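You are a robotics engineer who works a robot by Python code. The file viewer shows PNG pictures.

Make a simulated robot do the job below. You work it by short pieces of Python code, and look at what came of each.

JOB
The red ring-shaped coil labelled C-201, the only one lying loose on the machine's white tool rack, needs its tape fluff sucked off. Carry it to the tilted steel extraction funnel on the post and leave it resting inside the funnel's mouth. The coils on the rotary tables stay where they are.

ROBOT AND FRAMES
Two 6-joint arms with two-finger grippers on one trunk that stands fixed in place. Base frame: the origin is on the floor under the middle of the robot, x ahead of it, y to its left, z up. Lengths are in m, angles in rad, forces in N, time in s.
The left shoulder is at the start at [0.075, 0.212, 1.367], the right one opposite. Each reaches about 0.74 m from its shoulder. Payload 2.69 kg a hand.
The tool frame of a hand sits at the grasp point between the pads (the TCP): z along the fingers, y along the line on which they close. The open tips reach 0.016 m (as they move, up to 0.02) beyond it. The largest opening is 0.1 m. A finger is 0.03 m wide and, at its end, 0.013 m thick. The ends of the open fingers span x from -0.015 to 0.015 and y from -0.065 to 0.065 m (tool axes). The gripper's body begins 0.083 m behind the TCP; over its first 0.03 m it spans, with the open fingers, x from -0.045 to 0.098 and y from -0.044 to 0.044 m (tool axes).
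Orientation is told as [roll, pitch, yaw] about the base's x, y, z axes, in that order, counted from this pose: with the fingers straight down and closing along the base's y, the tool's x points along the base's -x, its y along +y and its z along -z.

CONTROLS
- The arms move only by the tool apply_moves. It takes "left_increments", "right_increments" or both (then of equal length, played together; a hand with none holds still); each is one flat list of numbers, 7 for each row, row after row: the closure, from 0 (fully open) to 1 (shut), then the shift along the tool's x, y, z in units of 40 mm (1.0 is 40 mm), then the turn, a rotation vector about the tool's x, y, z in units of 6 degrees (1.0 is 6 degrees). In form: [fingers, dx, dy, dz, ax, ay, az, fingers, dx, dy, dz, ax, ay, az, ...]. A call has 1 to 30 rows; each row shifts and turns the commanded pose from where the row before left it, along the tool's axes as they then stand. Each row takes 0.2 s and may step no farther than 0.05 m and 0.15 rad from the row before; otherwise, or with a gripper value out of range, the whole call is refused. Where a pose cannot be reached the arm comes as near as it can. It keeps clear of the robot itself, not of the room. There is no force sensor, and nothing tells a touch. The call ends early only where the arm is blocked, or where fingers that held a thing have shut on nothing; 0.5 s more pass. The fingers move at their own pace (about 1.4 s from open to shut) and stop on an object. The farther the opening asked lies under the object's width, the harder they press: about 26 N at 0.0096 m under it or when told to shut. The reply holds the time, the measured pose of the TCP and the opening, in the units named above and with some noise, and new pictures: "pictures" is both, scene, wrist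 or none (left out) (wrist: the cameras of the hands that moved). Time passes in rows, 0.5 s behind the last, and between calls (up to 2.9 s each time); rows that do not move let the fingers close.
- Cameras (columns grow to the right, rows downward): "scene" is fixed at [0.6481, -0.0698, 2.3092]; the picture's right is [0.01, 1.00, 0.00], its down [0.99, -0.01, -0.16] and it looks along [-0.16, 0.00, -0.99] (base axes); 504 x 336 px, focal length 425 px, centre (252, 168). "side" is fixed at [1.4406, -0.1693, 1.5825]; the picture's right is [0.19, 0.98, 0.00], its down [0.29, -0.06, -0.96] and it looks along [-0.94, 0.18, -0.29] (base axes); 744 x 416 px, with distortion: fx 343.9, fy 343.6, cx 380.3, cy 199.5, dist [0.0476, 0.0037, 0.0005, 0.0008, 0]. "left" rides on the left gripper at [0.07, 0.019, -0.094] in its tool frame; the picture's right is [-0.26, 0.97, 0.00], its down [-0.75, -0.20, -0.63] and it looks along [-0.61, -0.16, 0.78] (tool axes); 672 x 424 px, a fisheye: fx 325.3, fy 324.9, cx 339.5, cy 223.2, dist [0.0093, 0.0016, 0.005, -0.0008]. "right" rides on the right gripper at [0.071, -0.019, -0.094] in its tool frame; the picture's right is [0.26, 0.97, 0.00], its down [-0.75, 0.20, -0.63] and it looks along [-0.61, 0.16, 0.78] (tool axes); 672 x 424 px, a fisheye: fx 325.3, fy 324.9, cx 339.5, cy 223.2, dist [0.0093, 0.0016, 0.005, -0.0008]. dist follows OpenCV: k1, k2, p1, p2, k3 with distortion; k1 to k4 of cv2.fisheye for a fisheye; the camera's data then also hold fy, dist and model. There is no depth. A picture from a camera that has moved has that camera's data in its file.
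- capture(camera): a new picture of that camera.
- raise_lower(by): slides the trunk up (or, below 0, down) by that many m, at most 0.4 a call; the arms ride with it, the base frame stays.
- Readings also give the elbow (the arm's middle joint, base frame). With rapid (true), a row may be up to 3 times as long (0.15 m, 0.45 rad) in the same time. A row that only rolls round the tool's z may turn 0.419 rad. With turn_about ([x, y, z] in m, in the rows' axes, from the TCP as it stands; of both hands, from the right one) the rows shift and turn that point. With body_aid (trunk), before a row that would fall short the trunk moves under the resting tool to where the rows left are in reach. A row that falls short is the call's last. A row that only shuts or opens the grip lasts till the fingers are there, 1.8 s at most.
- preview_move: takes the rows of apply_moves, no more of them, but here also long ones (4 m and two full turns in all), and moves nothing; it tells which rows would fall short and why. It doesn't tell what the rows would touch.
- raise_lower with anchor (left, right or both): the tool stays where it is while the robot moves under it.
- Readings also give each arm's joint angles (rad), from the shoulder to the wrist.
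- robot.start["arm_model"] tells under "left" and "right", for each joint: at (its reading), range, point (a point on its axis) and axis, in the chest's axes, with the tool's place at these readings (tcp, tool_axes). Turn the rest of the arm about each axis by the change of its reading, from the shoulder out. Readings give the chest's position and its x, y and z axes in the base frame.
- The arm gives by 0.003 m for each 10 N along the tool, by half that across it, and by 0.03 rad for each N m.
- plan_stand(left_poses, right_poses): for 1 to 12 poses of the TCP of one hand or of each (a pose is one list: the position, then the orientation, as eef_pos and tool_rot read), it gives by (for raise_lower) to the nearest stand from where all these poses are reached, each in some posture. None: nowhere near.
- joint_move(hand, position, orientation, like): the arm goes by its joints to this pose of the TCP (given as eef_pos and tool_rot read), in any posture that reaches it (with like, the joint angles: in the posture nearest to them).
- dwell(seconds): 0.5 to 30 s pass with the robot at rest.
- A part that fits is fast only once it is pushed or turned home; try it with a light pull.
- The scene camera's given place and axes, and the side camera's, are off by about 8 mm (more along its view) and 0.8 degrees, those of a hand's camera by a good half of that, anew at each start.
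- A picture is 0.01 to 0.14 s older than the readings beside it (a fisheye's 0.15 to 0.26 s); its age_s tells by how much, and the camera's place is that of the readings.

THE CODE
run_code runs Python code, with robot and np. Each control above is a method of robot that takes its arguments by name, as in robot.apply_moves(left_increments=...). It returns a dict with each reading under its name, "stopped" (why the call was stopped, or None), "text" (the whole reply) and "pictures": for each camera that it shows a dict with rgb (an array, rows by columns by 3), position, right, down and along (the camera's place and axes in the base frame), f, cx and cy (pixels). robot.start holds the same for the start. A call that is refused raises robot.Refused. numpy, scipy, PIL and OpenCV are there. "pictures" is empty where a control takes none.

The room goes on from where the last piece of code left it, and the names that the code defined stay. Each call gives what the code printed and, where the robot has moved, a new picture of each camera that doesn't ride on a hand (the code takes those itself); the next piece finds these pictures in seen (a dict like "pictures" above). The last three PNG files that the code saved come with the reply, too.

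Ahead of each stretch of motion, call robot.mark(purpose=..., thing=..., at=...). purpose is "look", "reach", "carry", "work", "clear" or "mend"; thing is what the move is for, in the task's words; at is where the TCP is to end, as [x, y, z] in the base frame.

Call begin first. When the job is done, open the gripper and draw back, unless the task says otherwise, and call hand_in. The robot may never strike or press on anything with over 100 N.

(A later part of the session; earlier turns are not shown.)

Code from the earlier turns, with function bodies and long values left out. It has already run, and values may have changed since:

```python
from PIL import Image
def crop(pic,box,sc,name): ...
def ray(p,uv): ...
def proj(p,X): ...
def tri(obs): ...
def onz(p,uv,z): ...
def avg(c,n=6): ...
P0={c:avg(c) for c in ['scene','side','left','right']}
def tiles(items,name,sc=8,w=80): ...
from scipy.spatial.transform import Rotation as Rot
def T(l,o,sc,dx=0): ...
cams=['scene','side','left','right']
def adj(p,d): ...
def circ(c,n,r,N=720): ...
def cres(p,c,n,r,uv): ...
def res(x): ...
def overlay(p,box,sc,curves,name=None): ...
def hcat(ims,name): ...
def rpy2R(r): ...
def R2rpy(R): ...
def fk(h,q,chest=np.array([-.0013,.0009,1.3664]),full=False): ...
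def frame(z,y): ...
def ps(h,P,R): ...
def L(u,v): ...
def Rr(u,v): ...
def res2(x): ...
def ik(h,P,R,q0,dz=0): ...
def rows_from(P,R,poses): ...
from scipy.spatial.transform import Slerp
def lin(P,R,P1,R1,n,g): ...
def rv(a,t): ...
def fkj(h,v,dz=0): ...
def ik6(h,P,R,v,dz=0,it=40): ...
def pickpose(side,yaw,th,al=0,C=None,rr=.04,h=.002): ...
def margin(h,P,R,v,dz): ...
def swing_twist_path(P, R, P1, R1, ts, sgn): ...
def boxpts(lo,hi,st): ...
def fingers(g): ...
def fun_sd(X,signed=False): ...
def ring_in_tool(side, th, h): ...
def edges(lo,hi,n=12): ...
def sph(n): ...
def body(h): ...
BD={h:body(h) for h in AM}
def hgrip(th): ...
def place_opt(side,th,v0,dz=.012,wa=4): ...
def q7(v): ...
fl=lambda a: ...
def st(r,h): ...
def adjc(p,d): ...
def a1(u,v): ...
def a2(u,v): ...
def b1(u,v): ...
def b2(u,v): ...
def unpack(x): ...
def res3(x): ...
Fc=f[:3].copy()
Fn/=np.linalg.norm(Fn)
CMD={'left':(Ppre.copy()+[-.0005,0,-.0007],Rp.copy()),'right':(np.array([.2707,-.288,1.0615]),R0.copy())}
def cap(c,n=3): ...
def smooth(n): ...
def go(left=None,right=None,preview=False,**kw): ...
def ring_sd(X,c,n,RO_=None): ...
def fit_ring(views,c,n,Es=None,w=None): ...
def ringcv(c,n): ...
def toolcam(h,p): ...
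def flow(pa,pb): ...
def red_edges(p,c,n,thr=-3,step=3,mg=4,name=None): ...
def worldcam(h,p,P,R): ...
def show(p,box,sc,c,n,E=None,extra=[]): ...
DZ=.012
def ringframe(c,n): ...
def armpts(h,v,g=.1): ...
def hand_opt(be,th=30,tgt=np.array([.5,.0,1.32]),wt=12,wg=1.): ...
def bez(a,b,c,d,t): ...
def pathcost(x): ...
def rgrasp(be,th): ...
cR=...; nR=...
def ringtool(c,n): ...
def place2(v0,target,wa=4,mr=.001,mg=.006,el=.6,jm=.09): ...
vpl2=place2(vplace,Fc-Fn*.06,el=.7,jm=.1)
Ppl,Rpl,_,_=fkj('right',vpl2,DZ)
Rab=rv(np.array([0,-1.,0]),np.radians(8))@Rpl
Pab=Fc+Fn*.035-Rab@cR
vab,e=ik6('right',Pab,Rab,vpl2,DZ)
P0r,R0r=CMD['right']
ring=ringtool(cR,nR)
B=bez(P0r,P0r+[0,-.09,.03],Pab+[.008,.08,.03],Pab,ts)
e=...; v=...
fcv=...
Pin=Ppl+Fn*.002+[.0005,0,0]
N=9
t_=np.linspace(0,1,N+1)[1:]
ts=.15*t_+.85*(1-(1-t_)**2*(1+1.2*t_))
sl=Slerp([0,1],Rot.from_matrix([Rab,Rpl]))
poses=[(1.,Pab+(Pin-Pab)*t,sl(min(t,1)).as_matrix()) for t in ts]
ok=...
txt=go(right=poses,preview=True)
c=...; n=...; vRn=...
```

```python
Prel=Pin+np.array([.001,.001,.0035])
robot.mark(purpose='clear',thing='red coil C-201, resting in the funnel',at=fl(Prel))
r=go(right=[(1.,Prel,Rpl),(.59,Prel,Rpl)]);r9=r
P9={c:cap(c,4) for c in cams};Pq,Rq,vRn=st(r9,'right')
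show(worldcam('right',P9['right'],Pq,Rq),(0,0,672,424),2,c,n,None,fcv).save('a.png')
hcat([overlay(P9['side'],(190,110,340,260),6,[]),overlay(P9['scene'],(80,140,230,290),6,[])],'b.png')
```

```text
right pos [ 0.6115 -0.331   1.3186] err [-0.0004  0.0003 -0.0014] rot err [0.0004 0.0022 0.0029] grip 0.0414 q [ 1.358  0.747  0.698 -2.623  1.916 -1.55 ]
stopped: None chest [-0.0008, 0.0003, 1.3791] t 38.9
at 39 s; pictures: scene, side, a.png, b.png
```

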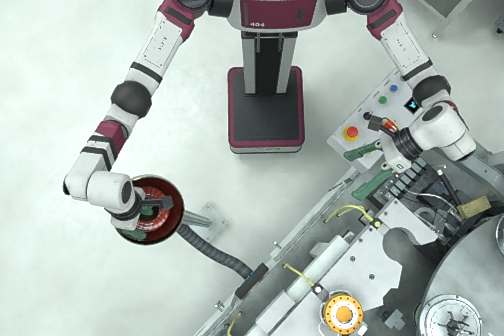

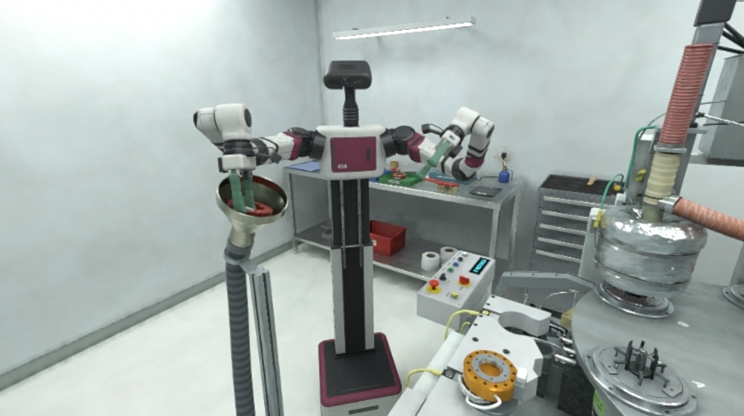

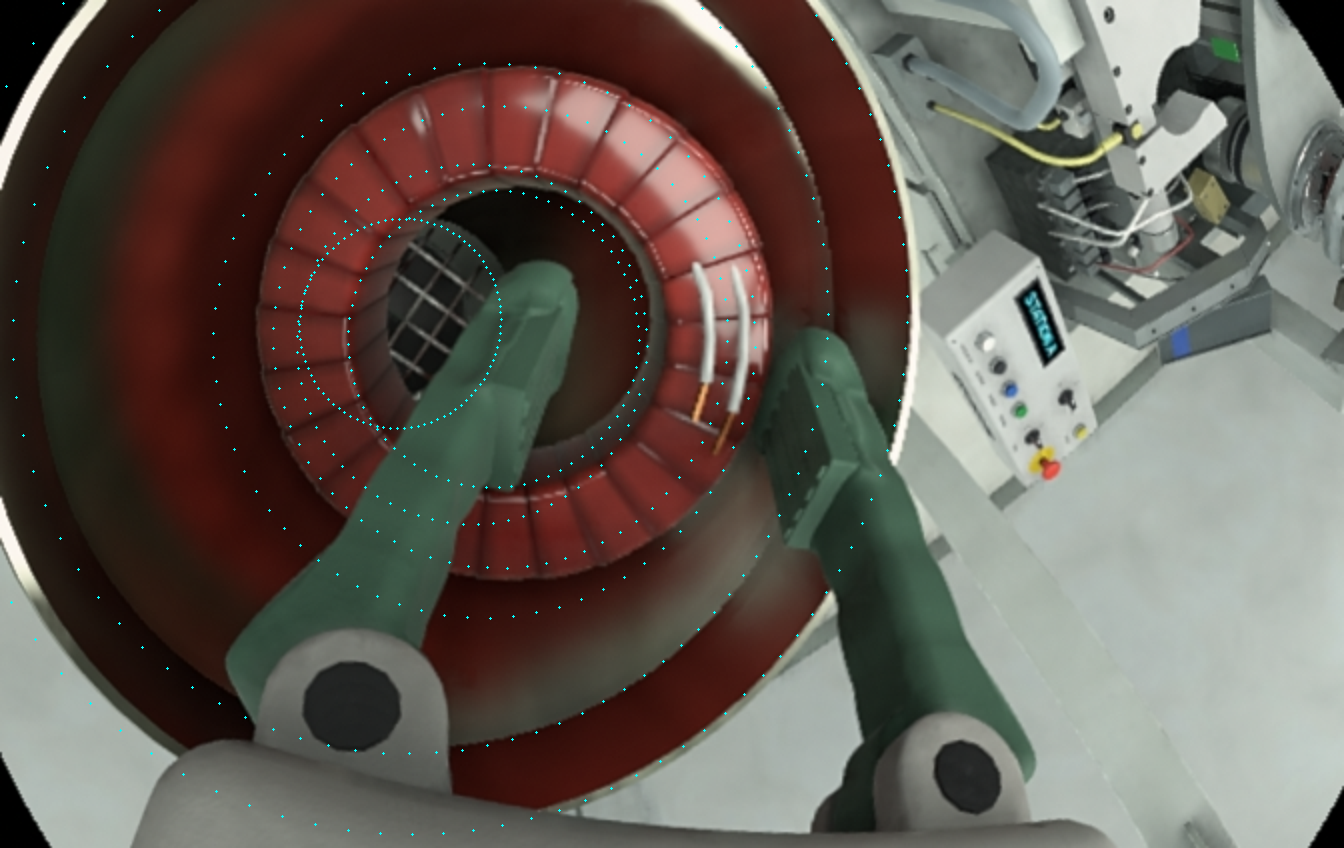

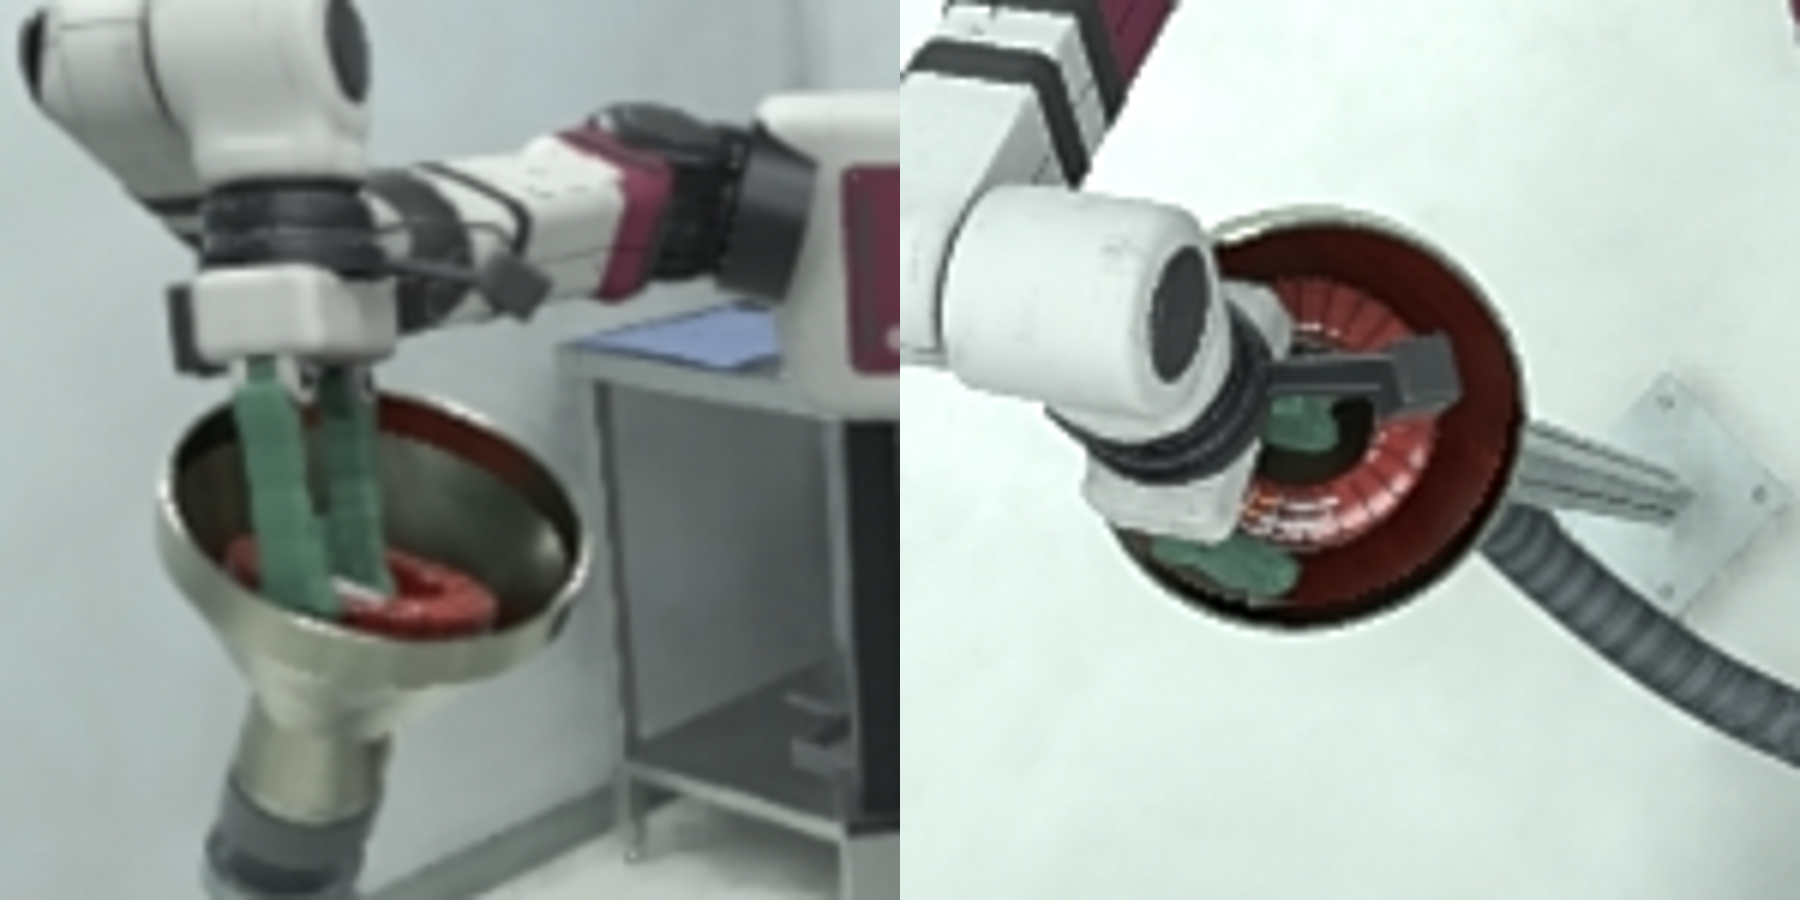

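```python
wc=worldcam('right',P9['right'],Pq,Rq)
E=np.array([(258,320),(290,195),(360,120),(440,76),(520,66),(620,88),(710,155),(760,240),(773,320),(745,440),(670,528),(560,576),(480,577),(300,465),(270,400),(388,300),(410,235),(460,195),(520,186),(590,205),(640,265),(650,330),(625,398),(560,443)])/2-.5
cs,ns,e,_=fit_ring([wc],Fc-Fn*.05,Fn,[E]);print(cs,ns,e,'depth',(Fc-cs)@Fn,'off axis',np.linalg.norm(np.cross(cs-Fc,Fn)),'tilt',np.degrees(np.arccos(ns@Fn)))
Pe=np.array([.59,-.17,1.47]);Re=rv(np.array([1.,0,0]),np.radians(14))@rv(np.array([0,-1.,0]),np.radians(26))@Rpl
N=13;ts=smooth(N);sl=Slerp([0,1],Rot.from_matrix([Rpl,Re]))
B=bez(Prel,Prel+[.005,.015,.075],Pe+[.015,-.07,-.025],Pe,ts);poses=[(.59 if i<4 else 0.,B[i],sl(min(ts[i],1)).as_matrix()) for i in range(N)];v=vRn;ok=True
for g,P,R in poses:
    v,e=ik6('right',P,R,v,DZ);G=np.vstack([fingers(.1*(1-g)),BD['right']])@R.T+P;k=[fun_sd(G).min(),ring_sd(G,cs,ns).min()];print(np.round(v,2),round(e,4),np.round(k,4));ok&=(min(k)>.002)&(e<1e-3)
txt=go(right=poses,preview=True);print(txt)
if ok and 'short' not in txt:
    robot.mark(purpose='clear',thing='red coil C-201, resting in the funnel',at=fl(Pe))
    r=go(right=poses)
    PA={c:cap(c,4) for c in cams}
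    show(PA['right'],(0,0,672,424),2,cs,ns,None,fcv[:1]).save('a.png')
    hcat([overlay(PA['side'],(190,110,340,260),6,[]),show(PA['scene'],(80,140,230,290),6,cs,ns)],'b.png')
    hcat([overlay(P0['scene'],(0,0,504,336),2,[]),overlay(PA['scene'],(0,0,504,336),2,[])],'c.png')
```

```text
[ 0.5842 -0.3266  1.291 ] [-0.0578  0.3254  0.9438] 0.25031938569113193 depth 0.04838019365860031 off axis 0.012652803100419486 tilt 23.43242962344118
[ 1.38  0.75  0.68 -2.62  1.9  -1.55] 0.0 [0.0112 0.0055]
[ 1.39  0.76  0.7  -2.6   1.91 -1.53] 0.0 [0.0143 0.0165]
[ 1.4   0.77  0.73 -2.57  1.92 -1.5 ] 0.0 [0.026  0.0286]
[ 1.42  0.77  0.77 -2.54  1.93 -1.45] 0.0 [0.044 0.045]
[ 1.42  0.77  0.83 -2.5   1.94 -1.4 ] 0.0 [0.0363 0.056 ]
[ 1.43  0.76  0.89 -2.47  1.95 -1.33] 0.0 [0.039  0.0745]
[ 1.44  0.74  0.96 -2.44  1.96 -1.25] 0.0 [0.0466 0.0933]
[ 1.44  0.73  1.03 -2.42  1.96 -1.18] 0.0 [0.0598 0.1113]
[ 1.44  0.71  1.1  -2.41  1.96 -1.11] 0.0 [0.0754 0.1289]
[ 1.45  0.68  1.16 -2.4   1.96 -1.04] 0.0 [0.0907 0.1452]
[ 1.45  0.66  1.21 -2.4   1.96 -0.99] 0.0 [0.1045 0.1595]
[ 1.45  0.64  1.25 -2.4   1.95 -0.95] 0.0 [0.1154 0.1707]
[ 1.45  0.63  1.28 -2.41  1.95 -0.92] 0.0 [0.1227 0.178 ]
every row is in reach
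right pos [ 0.5901 -0.1687  1.4694] err [ 0.0001  0.0013 -0.0006] rot err [ 0.0027 -0.0017 -0.0029] grip 0.0999 q [ 1.449  0.625  1.29  -2.409  1.957 -0.906]
stopped: None chest [-0.0009, 0.0003, 1.3791] t 42.0
at 42 s; pictures: scene, side, a.png, b.png
```

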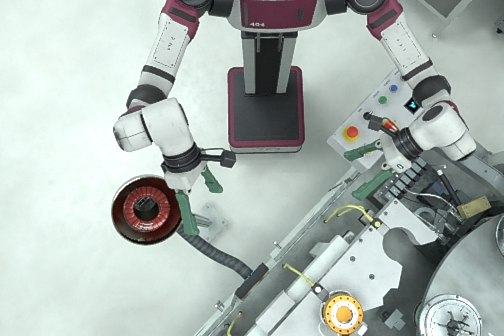

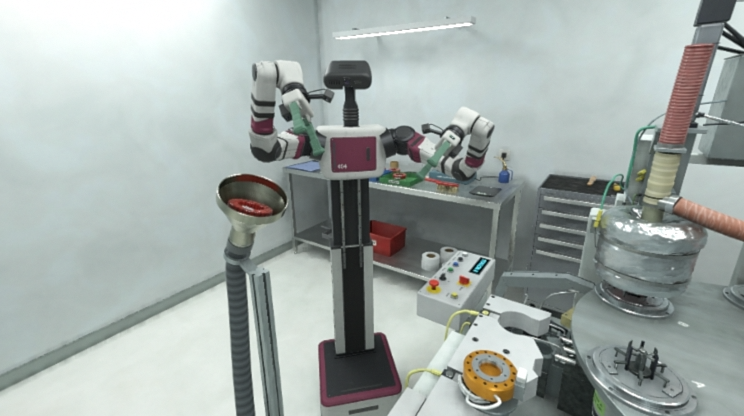

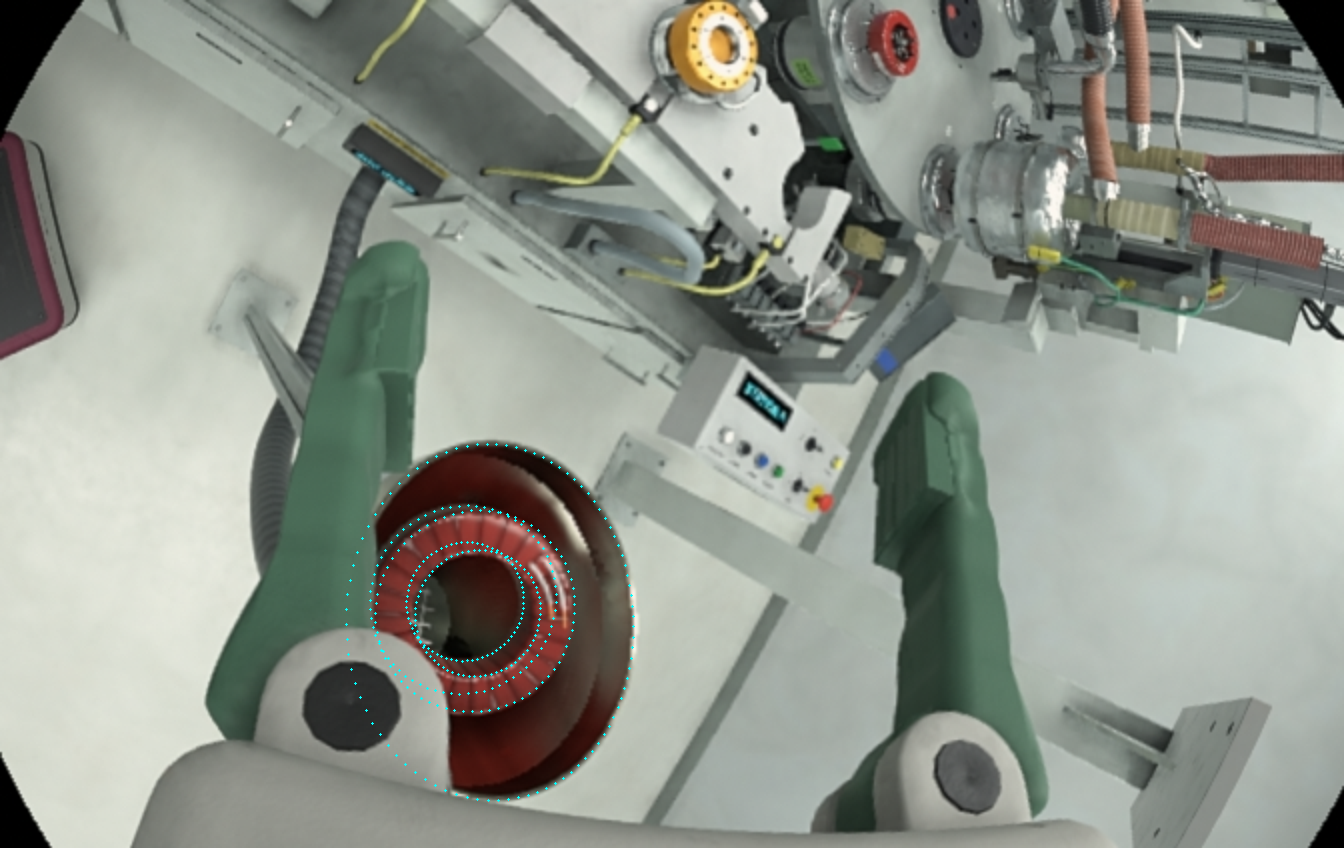

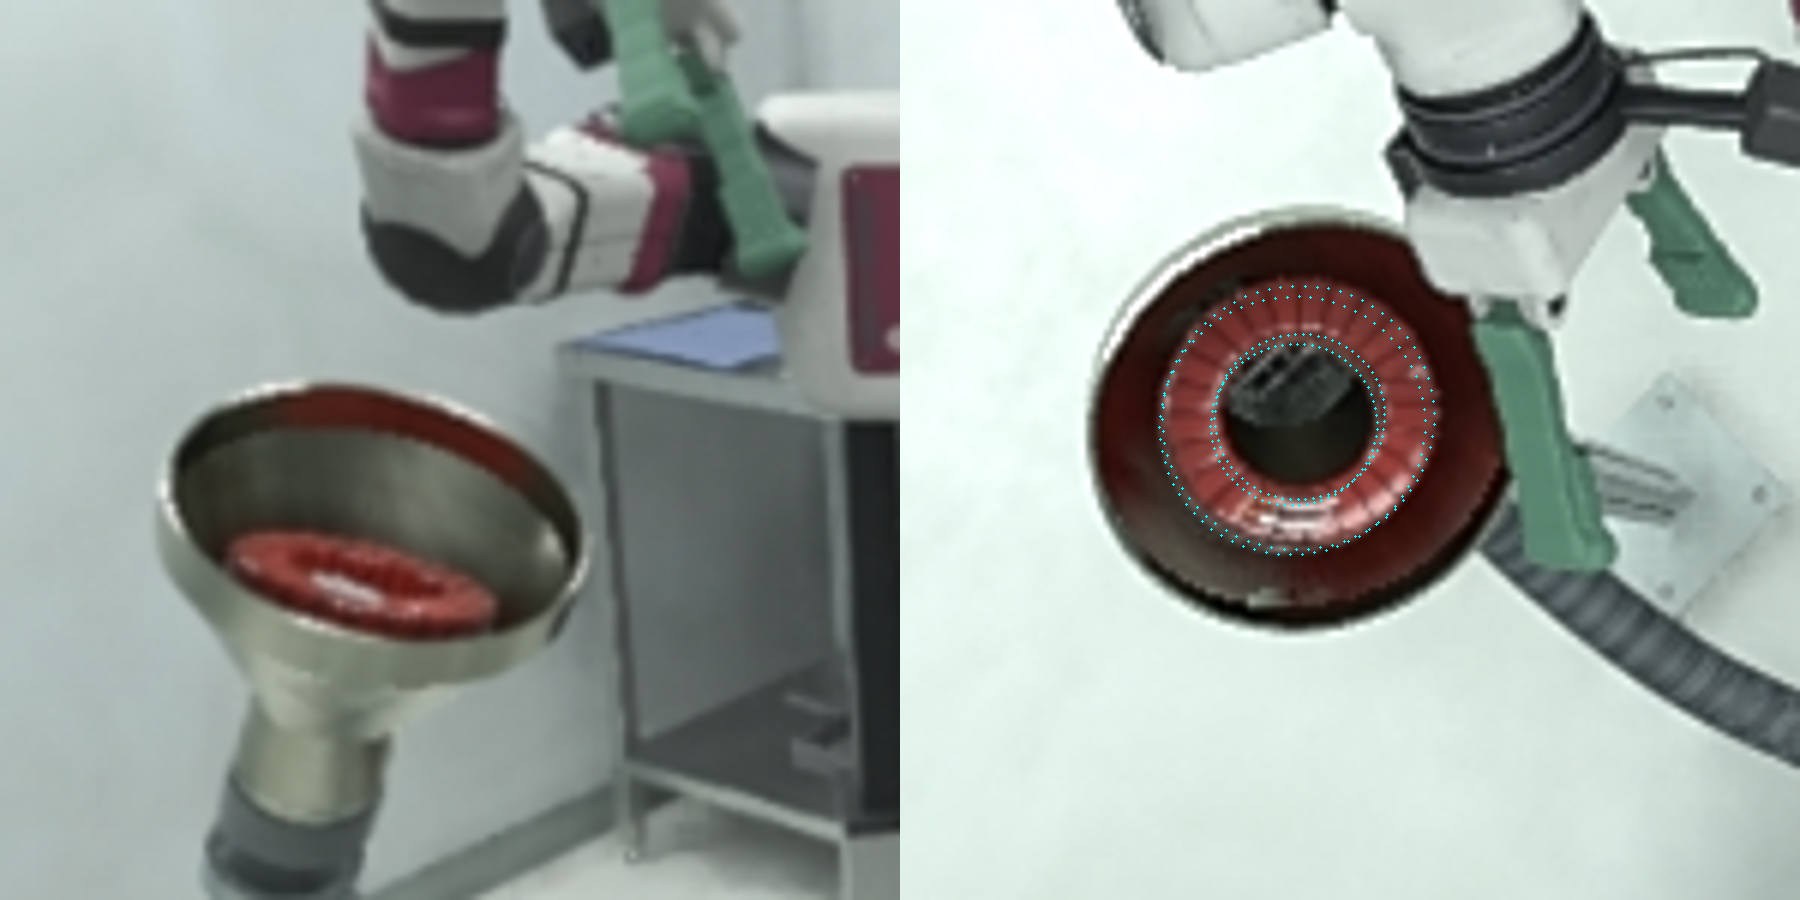

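```python
pr=avg('right',8)
a=overlay(P0['right'],(320,170,390,240),9,[]).rotate(160,Image.BICUBIC);b=overlay(pr,(160,48,230,118),9,[]).rotate(212,Image.BICUBIC)
hcat([a,b],'a.png')
hcat([overlay(P0['scene'],(230,30,504,336),3,[]),overlay(avg('scene',4),(230,30,504,336),3,[])],'b.png')
print('highest point under the rim plane',((Fc-ringtool(cs,ns))@Fn).min())
```

```text
highest point under the rim plane 0.01545269904043285
at 42 s; pictures: a.png, b.png
```

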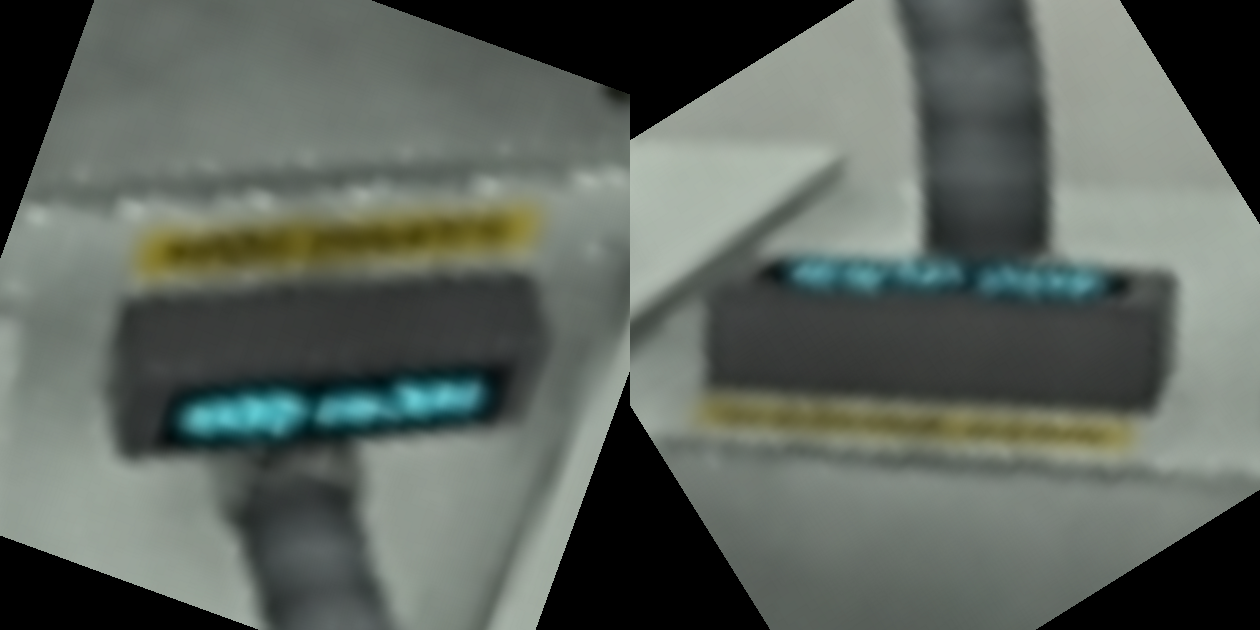

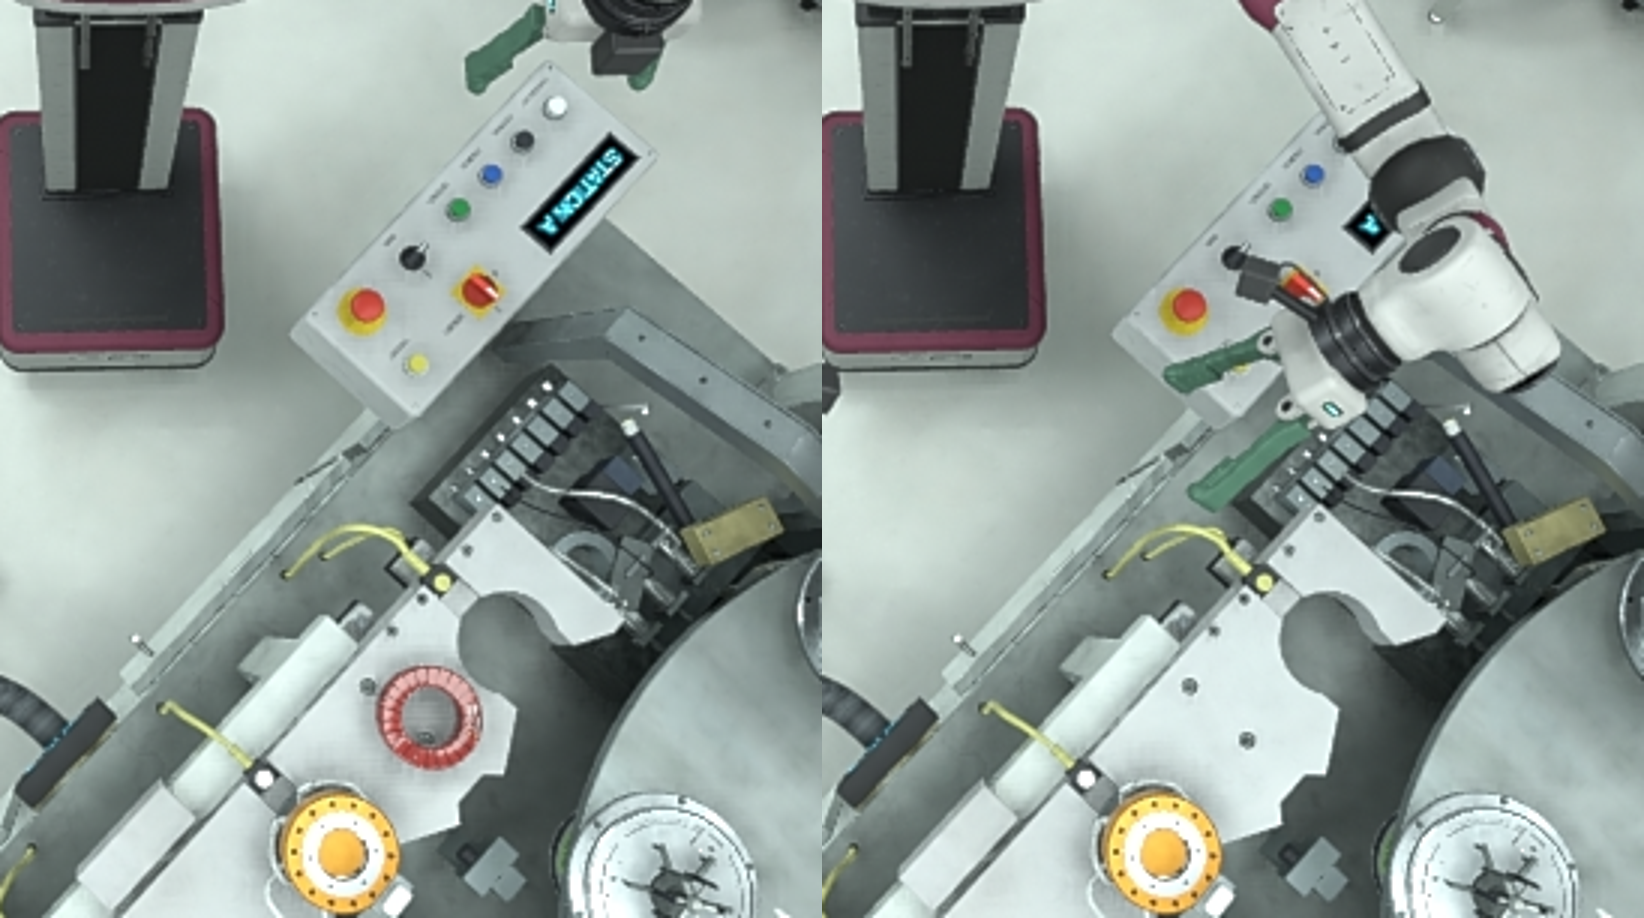

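Request:
hand_in()

```text
Handed in.
```

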